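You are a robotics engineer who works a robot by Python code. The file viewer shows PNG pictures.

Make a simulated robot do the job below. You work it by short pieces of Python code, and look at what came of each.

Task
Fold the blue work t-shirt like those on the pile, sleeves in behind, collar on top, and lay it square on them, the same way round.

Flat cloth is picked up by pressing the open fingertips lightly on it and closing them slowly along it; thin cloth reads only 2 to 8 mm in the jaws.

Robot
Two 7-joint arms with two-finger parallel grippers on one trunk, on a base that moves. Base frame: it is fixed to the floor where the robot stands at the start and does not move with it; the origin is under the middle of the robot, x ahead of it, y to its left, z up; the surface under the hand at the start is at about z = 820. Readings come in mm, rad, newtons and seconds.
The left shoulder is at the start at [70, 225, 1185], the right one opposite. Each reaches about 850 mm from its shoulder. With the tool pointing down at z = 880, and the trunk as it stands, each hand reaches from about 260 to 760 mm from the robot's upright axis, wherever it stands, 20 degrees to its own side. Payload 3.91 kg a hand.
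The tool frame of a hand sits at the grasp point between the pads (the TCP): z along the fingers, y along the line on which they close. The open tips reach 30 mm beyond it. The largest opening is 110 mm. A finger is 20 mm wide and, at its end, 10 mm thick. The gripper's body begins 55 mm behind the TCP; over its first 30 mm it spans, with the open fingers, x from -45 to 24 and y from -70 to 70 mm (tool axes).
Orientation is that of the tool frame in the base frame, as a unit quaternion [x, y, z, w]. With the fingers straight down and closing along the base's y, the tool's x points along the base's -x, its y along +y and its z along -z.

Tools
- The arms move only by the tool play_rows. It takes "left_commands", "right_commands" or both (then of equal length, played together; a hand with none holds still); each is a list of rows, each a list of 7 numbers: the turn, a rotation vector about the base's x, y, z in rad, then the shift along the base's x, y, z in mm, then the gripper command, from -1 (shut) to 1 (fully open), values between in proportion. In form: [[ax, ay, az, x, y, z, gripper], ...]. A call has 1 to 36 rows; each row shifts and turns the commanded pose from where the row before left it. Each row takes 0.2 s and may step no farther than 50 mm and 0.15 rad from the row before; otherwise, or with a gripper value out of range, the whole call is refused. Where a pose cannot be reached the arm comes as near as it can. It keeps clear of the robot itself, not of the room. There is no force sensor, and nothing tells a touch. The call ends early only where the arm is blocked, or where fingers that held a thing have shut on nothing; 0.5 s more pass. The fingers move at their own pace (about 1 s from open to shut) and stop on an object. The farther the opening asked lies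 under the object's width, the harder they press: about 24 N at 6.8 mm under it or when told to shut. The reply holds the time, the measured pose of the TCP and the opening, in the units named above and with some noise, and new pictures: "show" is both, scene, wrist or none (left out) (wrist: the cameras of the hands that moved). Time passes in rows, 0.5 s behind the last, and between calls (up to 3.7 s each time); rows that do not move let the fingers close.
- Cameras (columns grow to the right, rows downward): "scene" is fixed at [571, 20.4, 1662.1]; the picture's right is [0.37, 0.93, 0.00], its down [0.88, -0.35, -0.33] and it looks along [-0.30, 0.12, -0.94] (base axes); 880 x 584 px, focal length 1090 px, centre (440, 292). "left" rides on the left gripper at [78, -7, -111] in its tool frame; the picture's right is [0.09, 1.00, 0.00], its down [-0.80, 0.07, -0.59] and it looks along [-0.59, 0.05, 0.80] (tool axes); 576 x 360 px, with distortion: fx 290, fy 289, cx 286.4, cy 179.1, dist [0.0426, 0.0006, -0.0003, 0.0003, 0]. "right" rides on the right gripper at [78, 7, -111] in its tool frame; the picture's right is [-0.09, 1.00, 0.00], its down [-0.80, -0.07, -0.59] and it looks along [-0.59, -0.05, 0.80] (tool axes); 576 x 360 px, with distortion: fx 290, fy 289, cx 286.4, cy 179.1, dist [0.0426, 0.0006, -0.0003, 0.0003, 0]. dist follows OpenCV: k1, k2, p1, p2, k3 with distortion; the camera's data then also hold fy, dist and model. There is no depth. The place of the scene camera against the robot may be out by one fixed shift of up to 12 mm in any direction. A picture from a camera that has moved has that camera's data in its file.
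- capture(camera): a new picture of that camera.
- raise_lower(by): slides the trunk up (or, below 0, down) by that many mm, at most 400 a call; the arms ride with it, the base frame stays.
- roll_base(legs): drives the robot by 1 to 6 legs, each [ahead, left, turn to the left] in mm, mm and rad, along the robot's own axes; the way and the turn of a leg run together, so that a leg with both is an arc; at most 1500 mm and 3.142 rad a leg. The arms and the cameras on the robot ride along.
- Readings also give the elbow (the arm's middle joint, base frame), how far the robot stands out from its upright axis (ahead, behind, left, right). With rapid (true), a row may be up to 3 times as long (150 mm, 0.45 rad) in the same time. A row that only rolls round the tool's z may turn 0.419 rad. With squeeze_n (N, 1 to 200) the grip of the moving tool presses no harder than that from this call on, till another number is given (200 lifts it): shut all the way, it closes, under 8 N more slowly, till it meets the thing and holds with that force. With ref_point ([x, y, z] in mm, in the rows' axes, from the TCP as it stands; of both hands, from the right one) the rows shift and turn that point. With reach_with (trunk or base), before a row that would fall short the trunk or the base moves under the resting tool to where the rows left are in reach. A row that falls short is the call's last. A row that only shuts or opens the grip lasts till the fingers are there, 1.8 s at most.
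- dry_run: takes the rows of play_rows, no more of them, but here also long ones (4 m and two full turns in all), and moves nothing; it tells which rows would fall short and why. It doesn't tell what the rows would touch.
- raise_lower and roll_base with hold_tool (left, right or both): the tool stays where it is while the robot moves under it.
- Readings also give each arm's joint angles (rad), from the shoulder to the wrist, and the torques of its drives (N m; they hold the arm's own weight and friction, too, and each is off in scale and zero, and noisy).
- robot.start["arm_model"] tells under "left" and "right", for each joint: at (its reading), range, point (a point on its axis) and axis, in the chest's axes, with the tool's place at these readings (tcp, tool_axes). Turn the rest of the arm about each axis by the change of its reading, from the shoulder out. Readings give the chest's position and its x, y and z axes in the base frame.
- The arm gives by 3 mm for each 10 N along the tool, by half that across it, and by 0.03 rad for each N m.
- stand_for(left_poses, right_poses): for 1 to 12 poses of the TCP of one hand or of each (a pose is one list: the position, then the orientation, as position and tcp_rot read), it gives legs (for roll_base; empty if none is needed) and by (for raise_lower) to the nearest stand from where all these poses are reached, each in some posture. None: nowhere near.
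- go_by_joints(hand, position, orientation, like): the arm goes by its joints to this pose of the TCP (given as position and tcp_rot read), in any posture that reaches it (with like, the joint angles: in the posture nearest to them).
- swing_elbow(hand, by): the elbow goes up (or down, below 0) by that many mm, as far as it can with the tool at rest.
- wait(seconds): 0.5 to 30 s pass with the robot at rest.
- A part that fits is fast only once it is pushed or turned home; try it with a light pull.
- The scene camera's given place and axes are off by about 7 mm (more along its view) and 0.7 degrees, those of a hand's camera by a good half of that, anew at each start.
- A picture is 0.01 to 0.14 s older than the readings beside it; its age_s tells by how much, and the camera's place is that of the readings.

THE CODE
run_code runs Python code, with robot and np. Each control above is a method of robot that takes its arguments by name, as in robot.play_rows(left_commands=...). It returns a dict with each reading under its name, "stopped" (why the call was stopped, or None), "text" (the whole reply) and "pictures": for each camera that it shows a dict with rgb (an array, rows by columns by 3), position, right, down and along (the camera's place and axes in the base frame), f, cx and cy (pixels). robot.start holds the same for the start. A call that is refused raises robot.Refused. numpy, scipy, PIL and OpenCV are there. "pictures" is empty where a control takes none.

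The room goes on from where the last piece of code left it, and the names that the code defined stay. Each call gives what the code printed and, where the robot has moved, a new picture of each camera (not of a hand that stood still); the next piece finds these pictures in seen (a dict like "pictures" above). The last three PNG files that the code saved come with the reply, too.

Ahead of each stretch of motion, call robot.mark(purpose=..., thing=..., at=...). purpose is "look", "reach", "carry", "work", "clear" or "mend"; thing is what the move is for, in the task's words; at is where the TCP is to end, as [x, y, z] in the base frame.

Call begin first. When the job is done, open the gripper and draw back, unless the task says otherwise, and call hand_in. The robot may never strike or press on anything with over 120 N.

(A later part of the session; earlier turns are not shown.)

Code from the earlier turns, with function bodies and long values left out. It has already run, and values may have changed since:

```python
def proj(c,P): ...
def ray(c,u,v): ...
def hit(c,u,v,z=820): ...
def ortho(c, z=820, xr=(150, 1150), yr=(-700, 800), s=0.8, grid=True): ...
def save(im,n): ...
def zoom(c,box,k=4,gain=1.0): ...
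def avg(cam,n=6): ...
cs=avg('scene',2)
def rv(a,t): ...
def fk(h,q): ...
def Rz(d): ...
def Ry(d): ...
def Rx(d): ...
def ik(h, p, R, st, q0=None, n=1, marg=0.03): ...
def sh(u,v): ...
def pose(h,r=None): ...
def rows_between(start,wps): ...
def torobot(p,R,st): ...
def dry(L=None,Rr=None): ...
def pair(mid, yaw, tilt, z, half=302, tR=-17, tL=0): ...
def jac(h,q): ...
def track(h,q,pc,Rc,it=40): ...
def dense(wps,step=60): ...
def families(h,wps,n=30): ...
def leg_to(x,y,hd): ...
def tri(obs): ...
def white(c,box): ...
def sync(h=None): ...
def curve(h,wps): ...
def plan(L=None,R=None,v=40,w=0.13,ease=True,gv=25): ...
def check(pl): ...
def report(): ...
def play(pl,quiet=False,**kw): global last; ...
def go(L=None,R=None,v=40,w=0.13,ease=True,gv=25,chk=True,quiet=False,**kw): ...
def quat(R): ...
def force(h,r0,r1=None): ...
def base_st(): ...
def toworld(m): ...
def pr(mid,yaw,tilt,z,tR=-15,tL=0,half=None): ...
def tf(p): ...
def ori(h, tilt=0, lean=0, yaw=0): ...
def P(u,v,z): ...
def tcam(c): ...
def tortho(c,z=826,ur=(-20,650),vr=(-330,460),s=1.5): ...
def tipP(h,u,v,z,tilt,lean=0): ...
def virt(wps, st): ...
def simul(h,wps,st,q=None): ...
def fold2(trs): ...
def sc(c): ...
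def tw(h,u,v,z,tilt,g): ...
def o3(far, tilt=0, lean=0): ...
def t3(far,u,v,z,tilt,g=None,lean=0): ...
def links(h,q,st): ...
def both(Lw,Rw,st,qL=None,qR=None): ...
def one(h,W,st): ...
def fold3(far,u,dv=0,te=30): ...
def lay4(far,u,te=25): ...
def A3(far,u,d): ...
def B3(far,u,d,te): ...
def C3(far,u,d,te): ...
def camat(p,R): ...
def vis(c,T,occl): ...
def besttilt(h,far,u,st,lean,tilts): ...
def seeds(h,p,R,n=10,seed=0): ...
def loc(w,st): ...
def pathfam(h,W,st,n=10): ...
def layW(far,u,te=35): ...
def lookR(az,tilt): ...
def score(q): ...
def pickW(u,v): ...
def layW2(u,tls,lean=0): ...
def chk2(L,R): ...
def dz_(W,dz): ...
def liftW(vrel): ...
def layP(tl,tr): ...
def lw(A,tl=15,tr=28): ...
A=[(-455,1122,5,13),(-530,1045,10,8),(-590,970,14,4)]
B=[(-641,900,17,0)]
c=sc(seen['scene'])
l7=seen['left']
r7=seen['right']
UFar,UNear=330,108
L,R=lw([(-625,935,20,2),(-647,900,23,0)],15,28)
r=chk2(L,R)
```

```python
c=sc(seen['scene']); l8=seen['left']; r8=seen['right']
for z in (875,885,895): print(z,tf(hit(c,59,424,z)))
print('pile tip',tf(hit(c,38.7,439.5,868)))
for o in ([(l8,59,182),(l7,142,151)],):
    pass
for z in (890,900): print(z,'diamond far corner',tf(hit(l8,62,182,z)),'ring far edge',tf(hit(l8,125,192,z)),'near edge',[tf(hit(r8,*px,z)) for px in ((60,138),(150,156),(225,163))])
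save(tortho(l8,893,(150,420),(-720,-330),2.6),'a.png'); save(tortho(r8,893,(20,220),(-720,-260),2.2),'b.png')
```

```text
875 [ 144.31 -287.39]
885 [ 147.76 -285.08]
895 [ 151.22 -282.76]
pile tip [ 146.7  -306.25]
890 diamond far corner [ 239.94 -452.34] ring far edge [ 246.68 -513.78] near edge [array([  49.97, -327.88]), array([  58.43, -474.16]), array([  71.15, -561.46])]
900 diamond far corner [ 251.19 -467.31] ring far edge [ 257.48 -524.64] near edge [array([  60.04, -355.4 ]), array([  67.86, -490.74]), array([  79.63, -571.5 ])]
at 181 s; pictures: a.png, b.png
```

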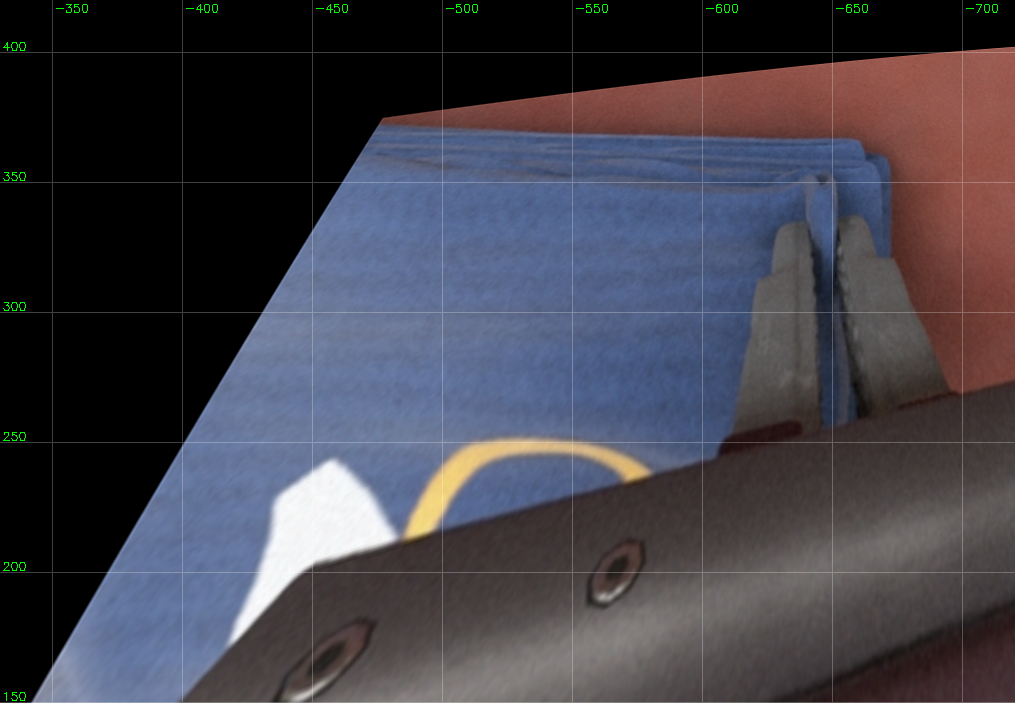

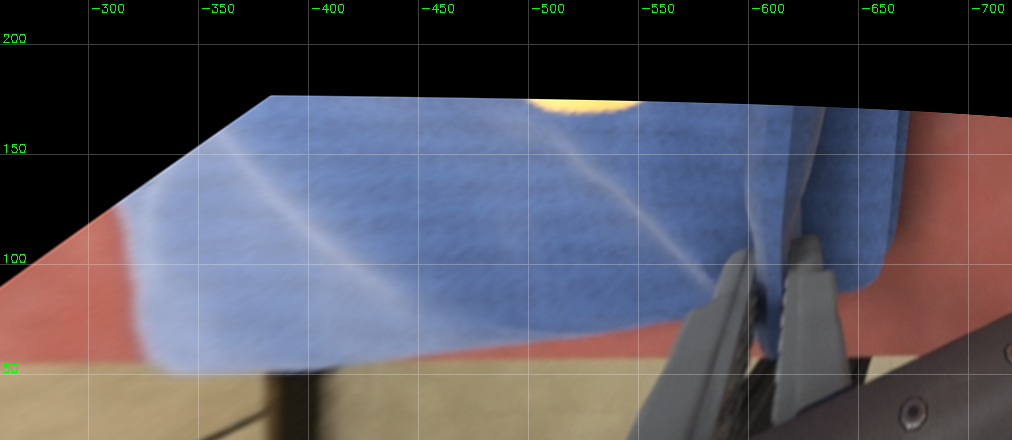

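```python
E=([t3(1,UFar,-658,899,12)],[t3(1,UNear,-636,899,28)])
REL=([t3(1,UFar,-659,900,12,30),t3(1,UFar,-672,925,9,34),t3(1,UFar-5,-660,985,0,50)],[t3(1,UNear,-637,901,28,30),t3(1,UNear,-660,925,25,34),t3(1,UNear,-660,985,12,50)])
print(chk2(*E)); print(chk2(E[0]+REL[0],E[1]+REL[1]))
```

```text
(1, ['every row is in reach'])
(6, ['every row is in reach'])
at 181 s; pictures: scene
```

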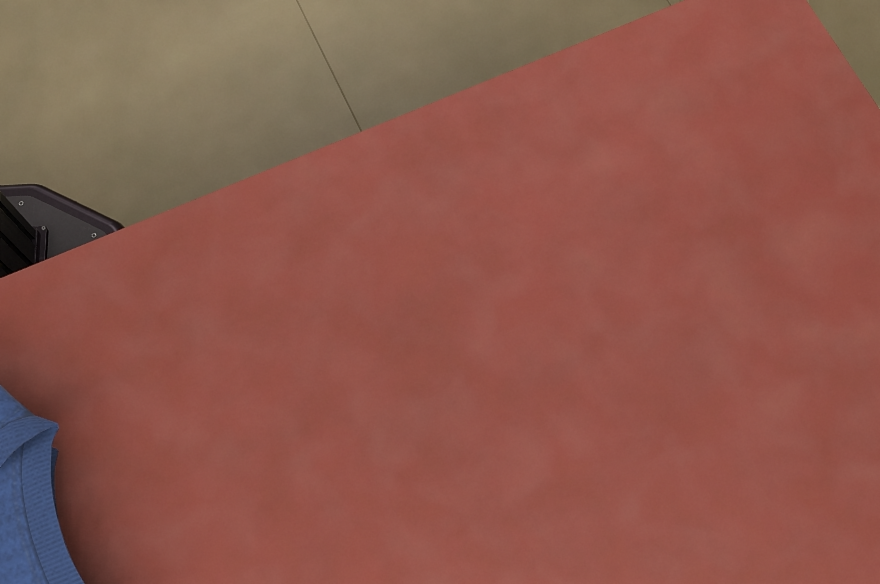

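```python
go(*E,v=6,ease=False,chk=False,quiet=True)
robot.mark(purpose='clear',thing='folded blue t-shirt on the pile: let go',at=[float(v) for v in REL[0][-1][0]])
go(*REL,v=14,gv=10,ease=False,chk=False)
```

```text
left [ 505.5 -537.3 1014.9] err [ 0.05  1.9  -0.1 ] rot 0.005 w 49.9 q [ 1.63  0.1  -2.07  1.18 -1.13  0.23 -0.1 ] tq [17.83 -0.31  6.72 -3.13  0.09  0.31  0.07]
right [ 288.5 -555.9 1014. ] err [-0.67  2.02 -0.34] rot 0.005 w 50.7 q [ 1.71  0.47 -2.14  2.05 -0.87 -0.03 -0.43] tq [14.67 -0.05  6.84  0.81  0.38  0.06 -0.04]
t 185.7 stopped None chest [-23.9, -410.1, 1385.8] base [-27.9, -410.7, -0.306]
at 186 s; pictures: scene, right, left
```

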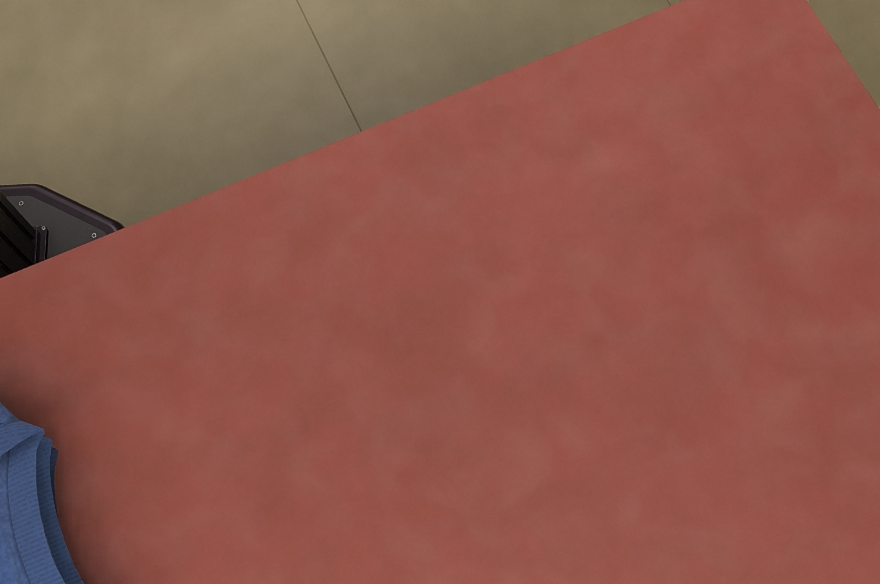

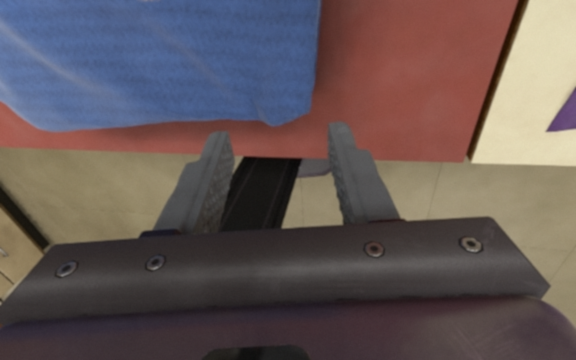

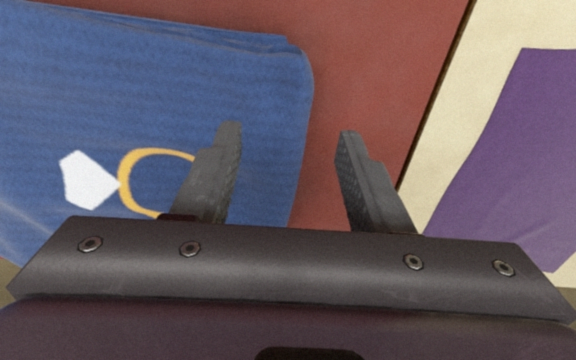

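```python
L=[t3(1,345,-490,1180,0,110)]; R=[t3(1,125,-560,1150,5,110)]
r=chk2(L,R); print(r)
if 'every row' in r[1][0]:
    robot.mark(purpose='clear',thing='hands clear of the pile',at=[float(v) for v in L[0][0]])
    go(L,R,v=36,chk=False)
    l9=avg('left',5); r9=avg('right',5)
    save(tortho(l9,895,(20,400),(-740,-250),2.3),'a.png'); save(tortho(r9,895,(20,250),(-740,-250),2.3),'b.png')
```

```text
(8, ['every row is in reach'])
left [ 514.9 -365.4 1210.4] err [-0.73  2.93  0.4 ] rot 0.004 w 110.0 q [ 2.19  0.64 -2.14  1.71 -1.32  0.45 -0.22] tq [14.47 -2.53  7.69 -4.31  0.    0.23  0.07]
right [ 299.2 -450.4 1179.3] err [-0.98  3.09 -0.59] rot 0.001 w 110.0 q [ 2.    0.14 -1.74  2.01 -1.19  0.34 -0.03] tq [13.33  3.02  7.13 -2.41  0.19  0.   -0.07]
t 188.6 stopped None chest [-24.0, -407.7, 1385.3] base [-27.9, -410.7, -0.306]
at 189 s; pictures: scene, right, left, a.png, b.png
```

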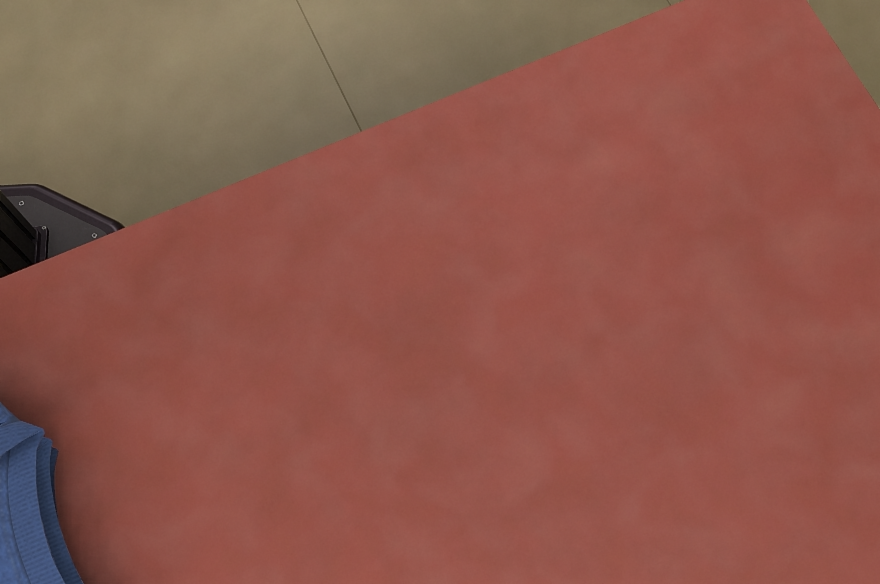

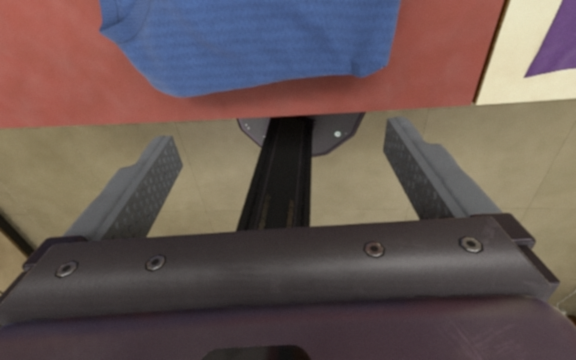

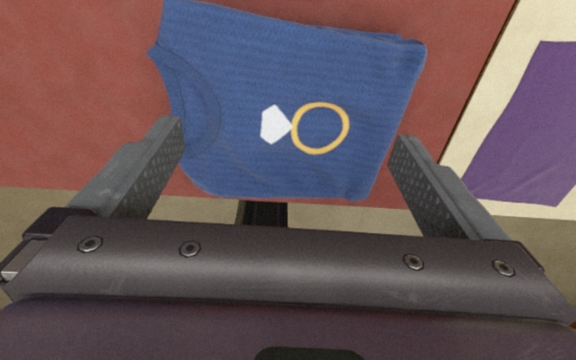

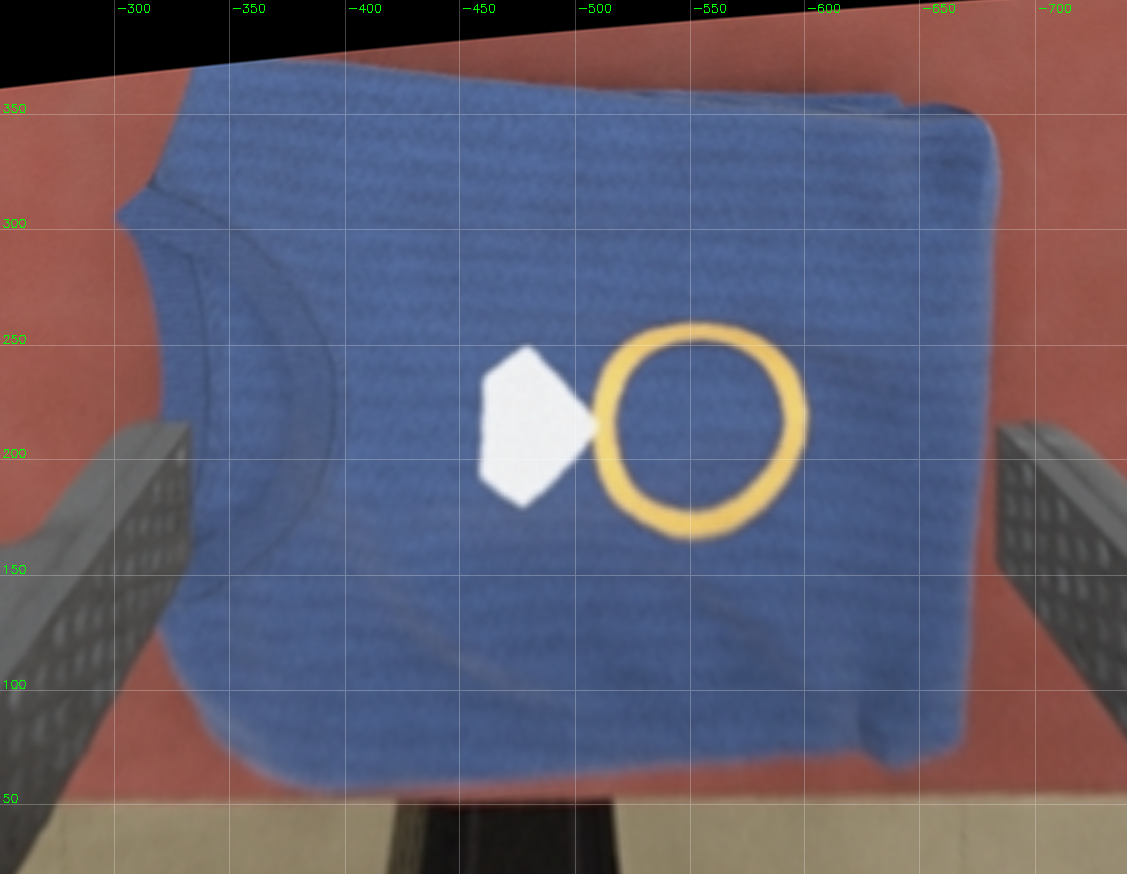

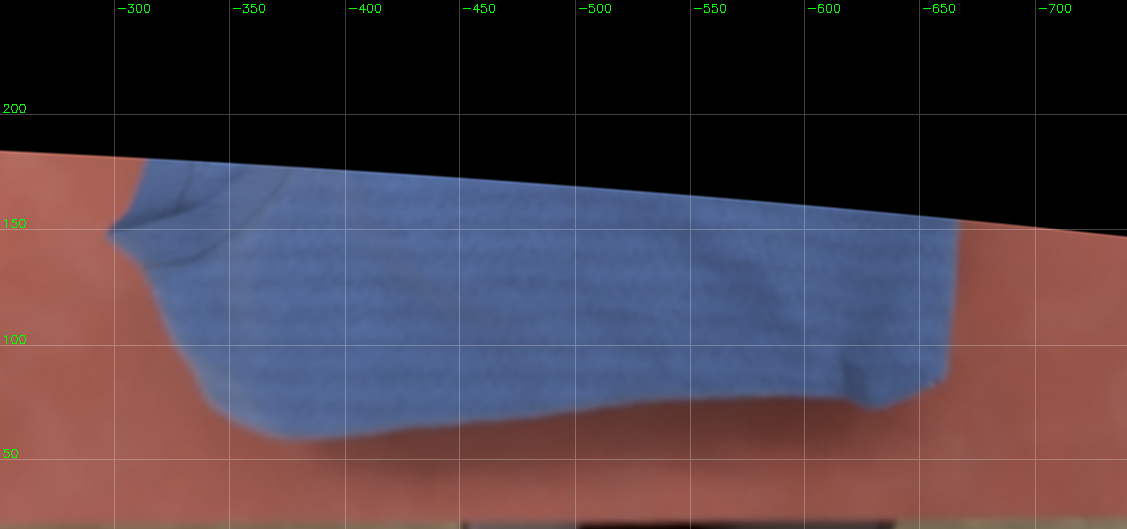

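```python
lprev=l8
c=sc(seen['scene'])
p,e=tri([(c,44,429),(r9,100,31)]); print('near collar tip',tf(p),p[2],e)
p,e=tri([(l9,356,200),(r9,358,79)]); print('near fold corner',tf(p),p[2],e)
p,e=tri([(l9,218,196),(r9,181,97)]); print('near shoulder',tf(p),p[2],e)
p,e=tri([(l9,274,104),(l8,62,182)]); print('diamond corner (11 mm moved between)',tf(p),p[2],e)
save(np.hstack([zoom(cs,(0,380,140,584),4,1.4),zoom(seen['scene'],(0,380,140,584),4,1.4)]),'a.png')
save(zoom(l9,(130,0,450,215),4,1.7),'b.png'); save(zoom(r9,(80,0,420,130),4,1.7),'c.png')
```

```text
near collar tip [ 148.42 -294.7 ] 890.4997336074786 [array([-0. , -0.3]), array([-0. , -0.2])]
near fold corner [  81.92 -632.13] 916.0897701933098 [array([-5. ,  1.7]), array([ 7.2, -4.4])]
near shoulder [  64.56 -383.89] 906.111279592648 [array([-1. ,  0.8]), array([ 1.3, -1.1])]
diamond corner (11 mm moved between) [ 256.65 -477.57] 906.9873165720998 [array([-0.4, -1.3]), array([1. , 2.5])]
at 189 s; pictures: a.png, b.png, c.png
```

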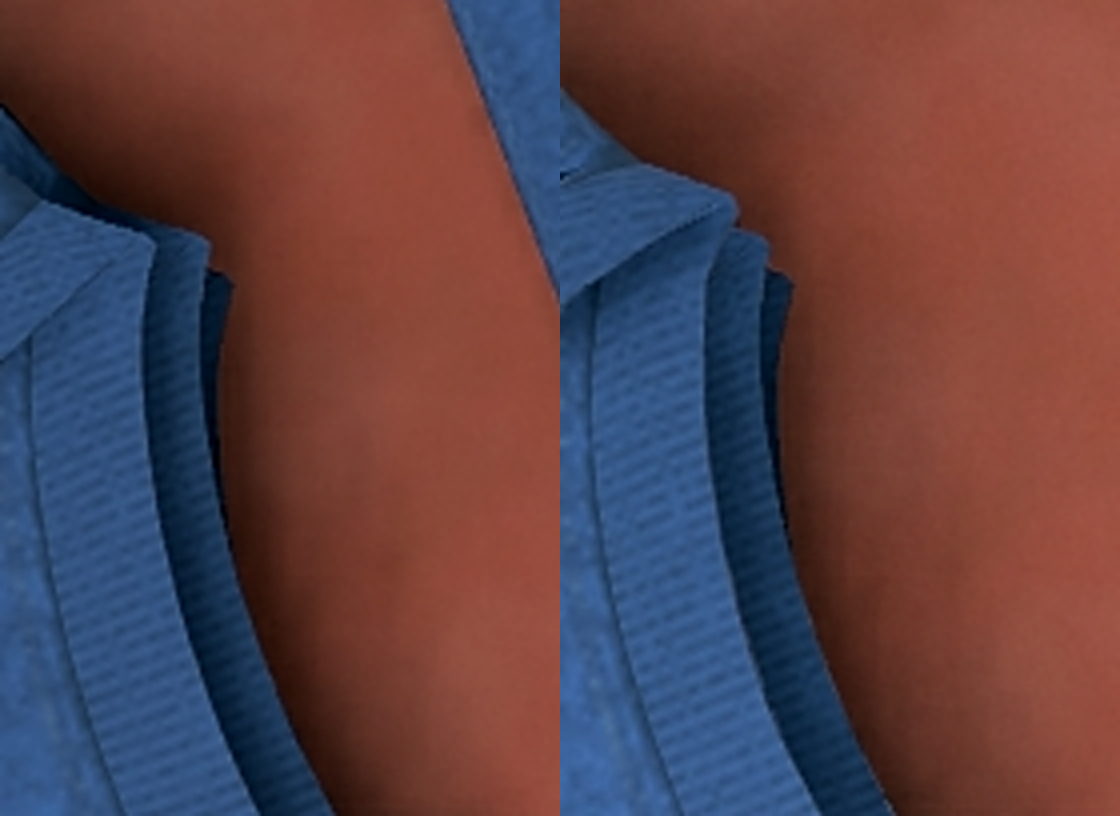

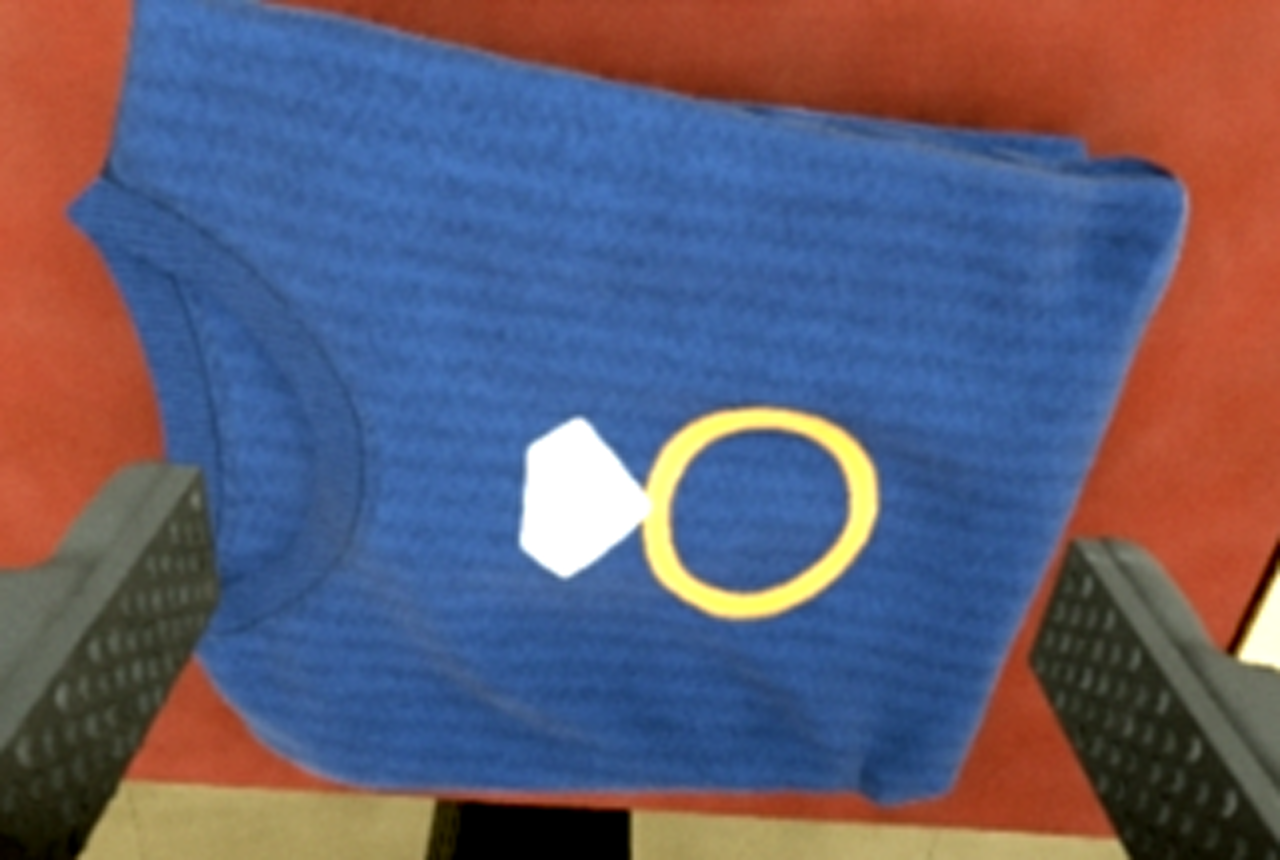

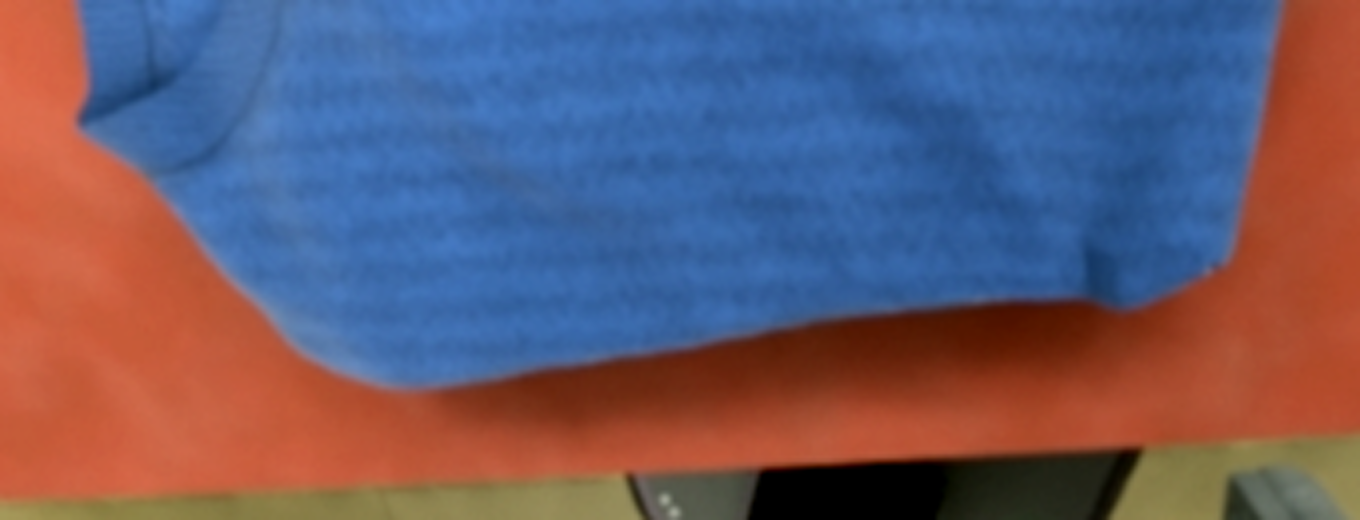

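Request:
hand_in()

```text
Handed in.
```

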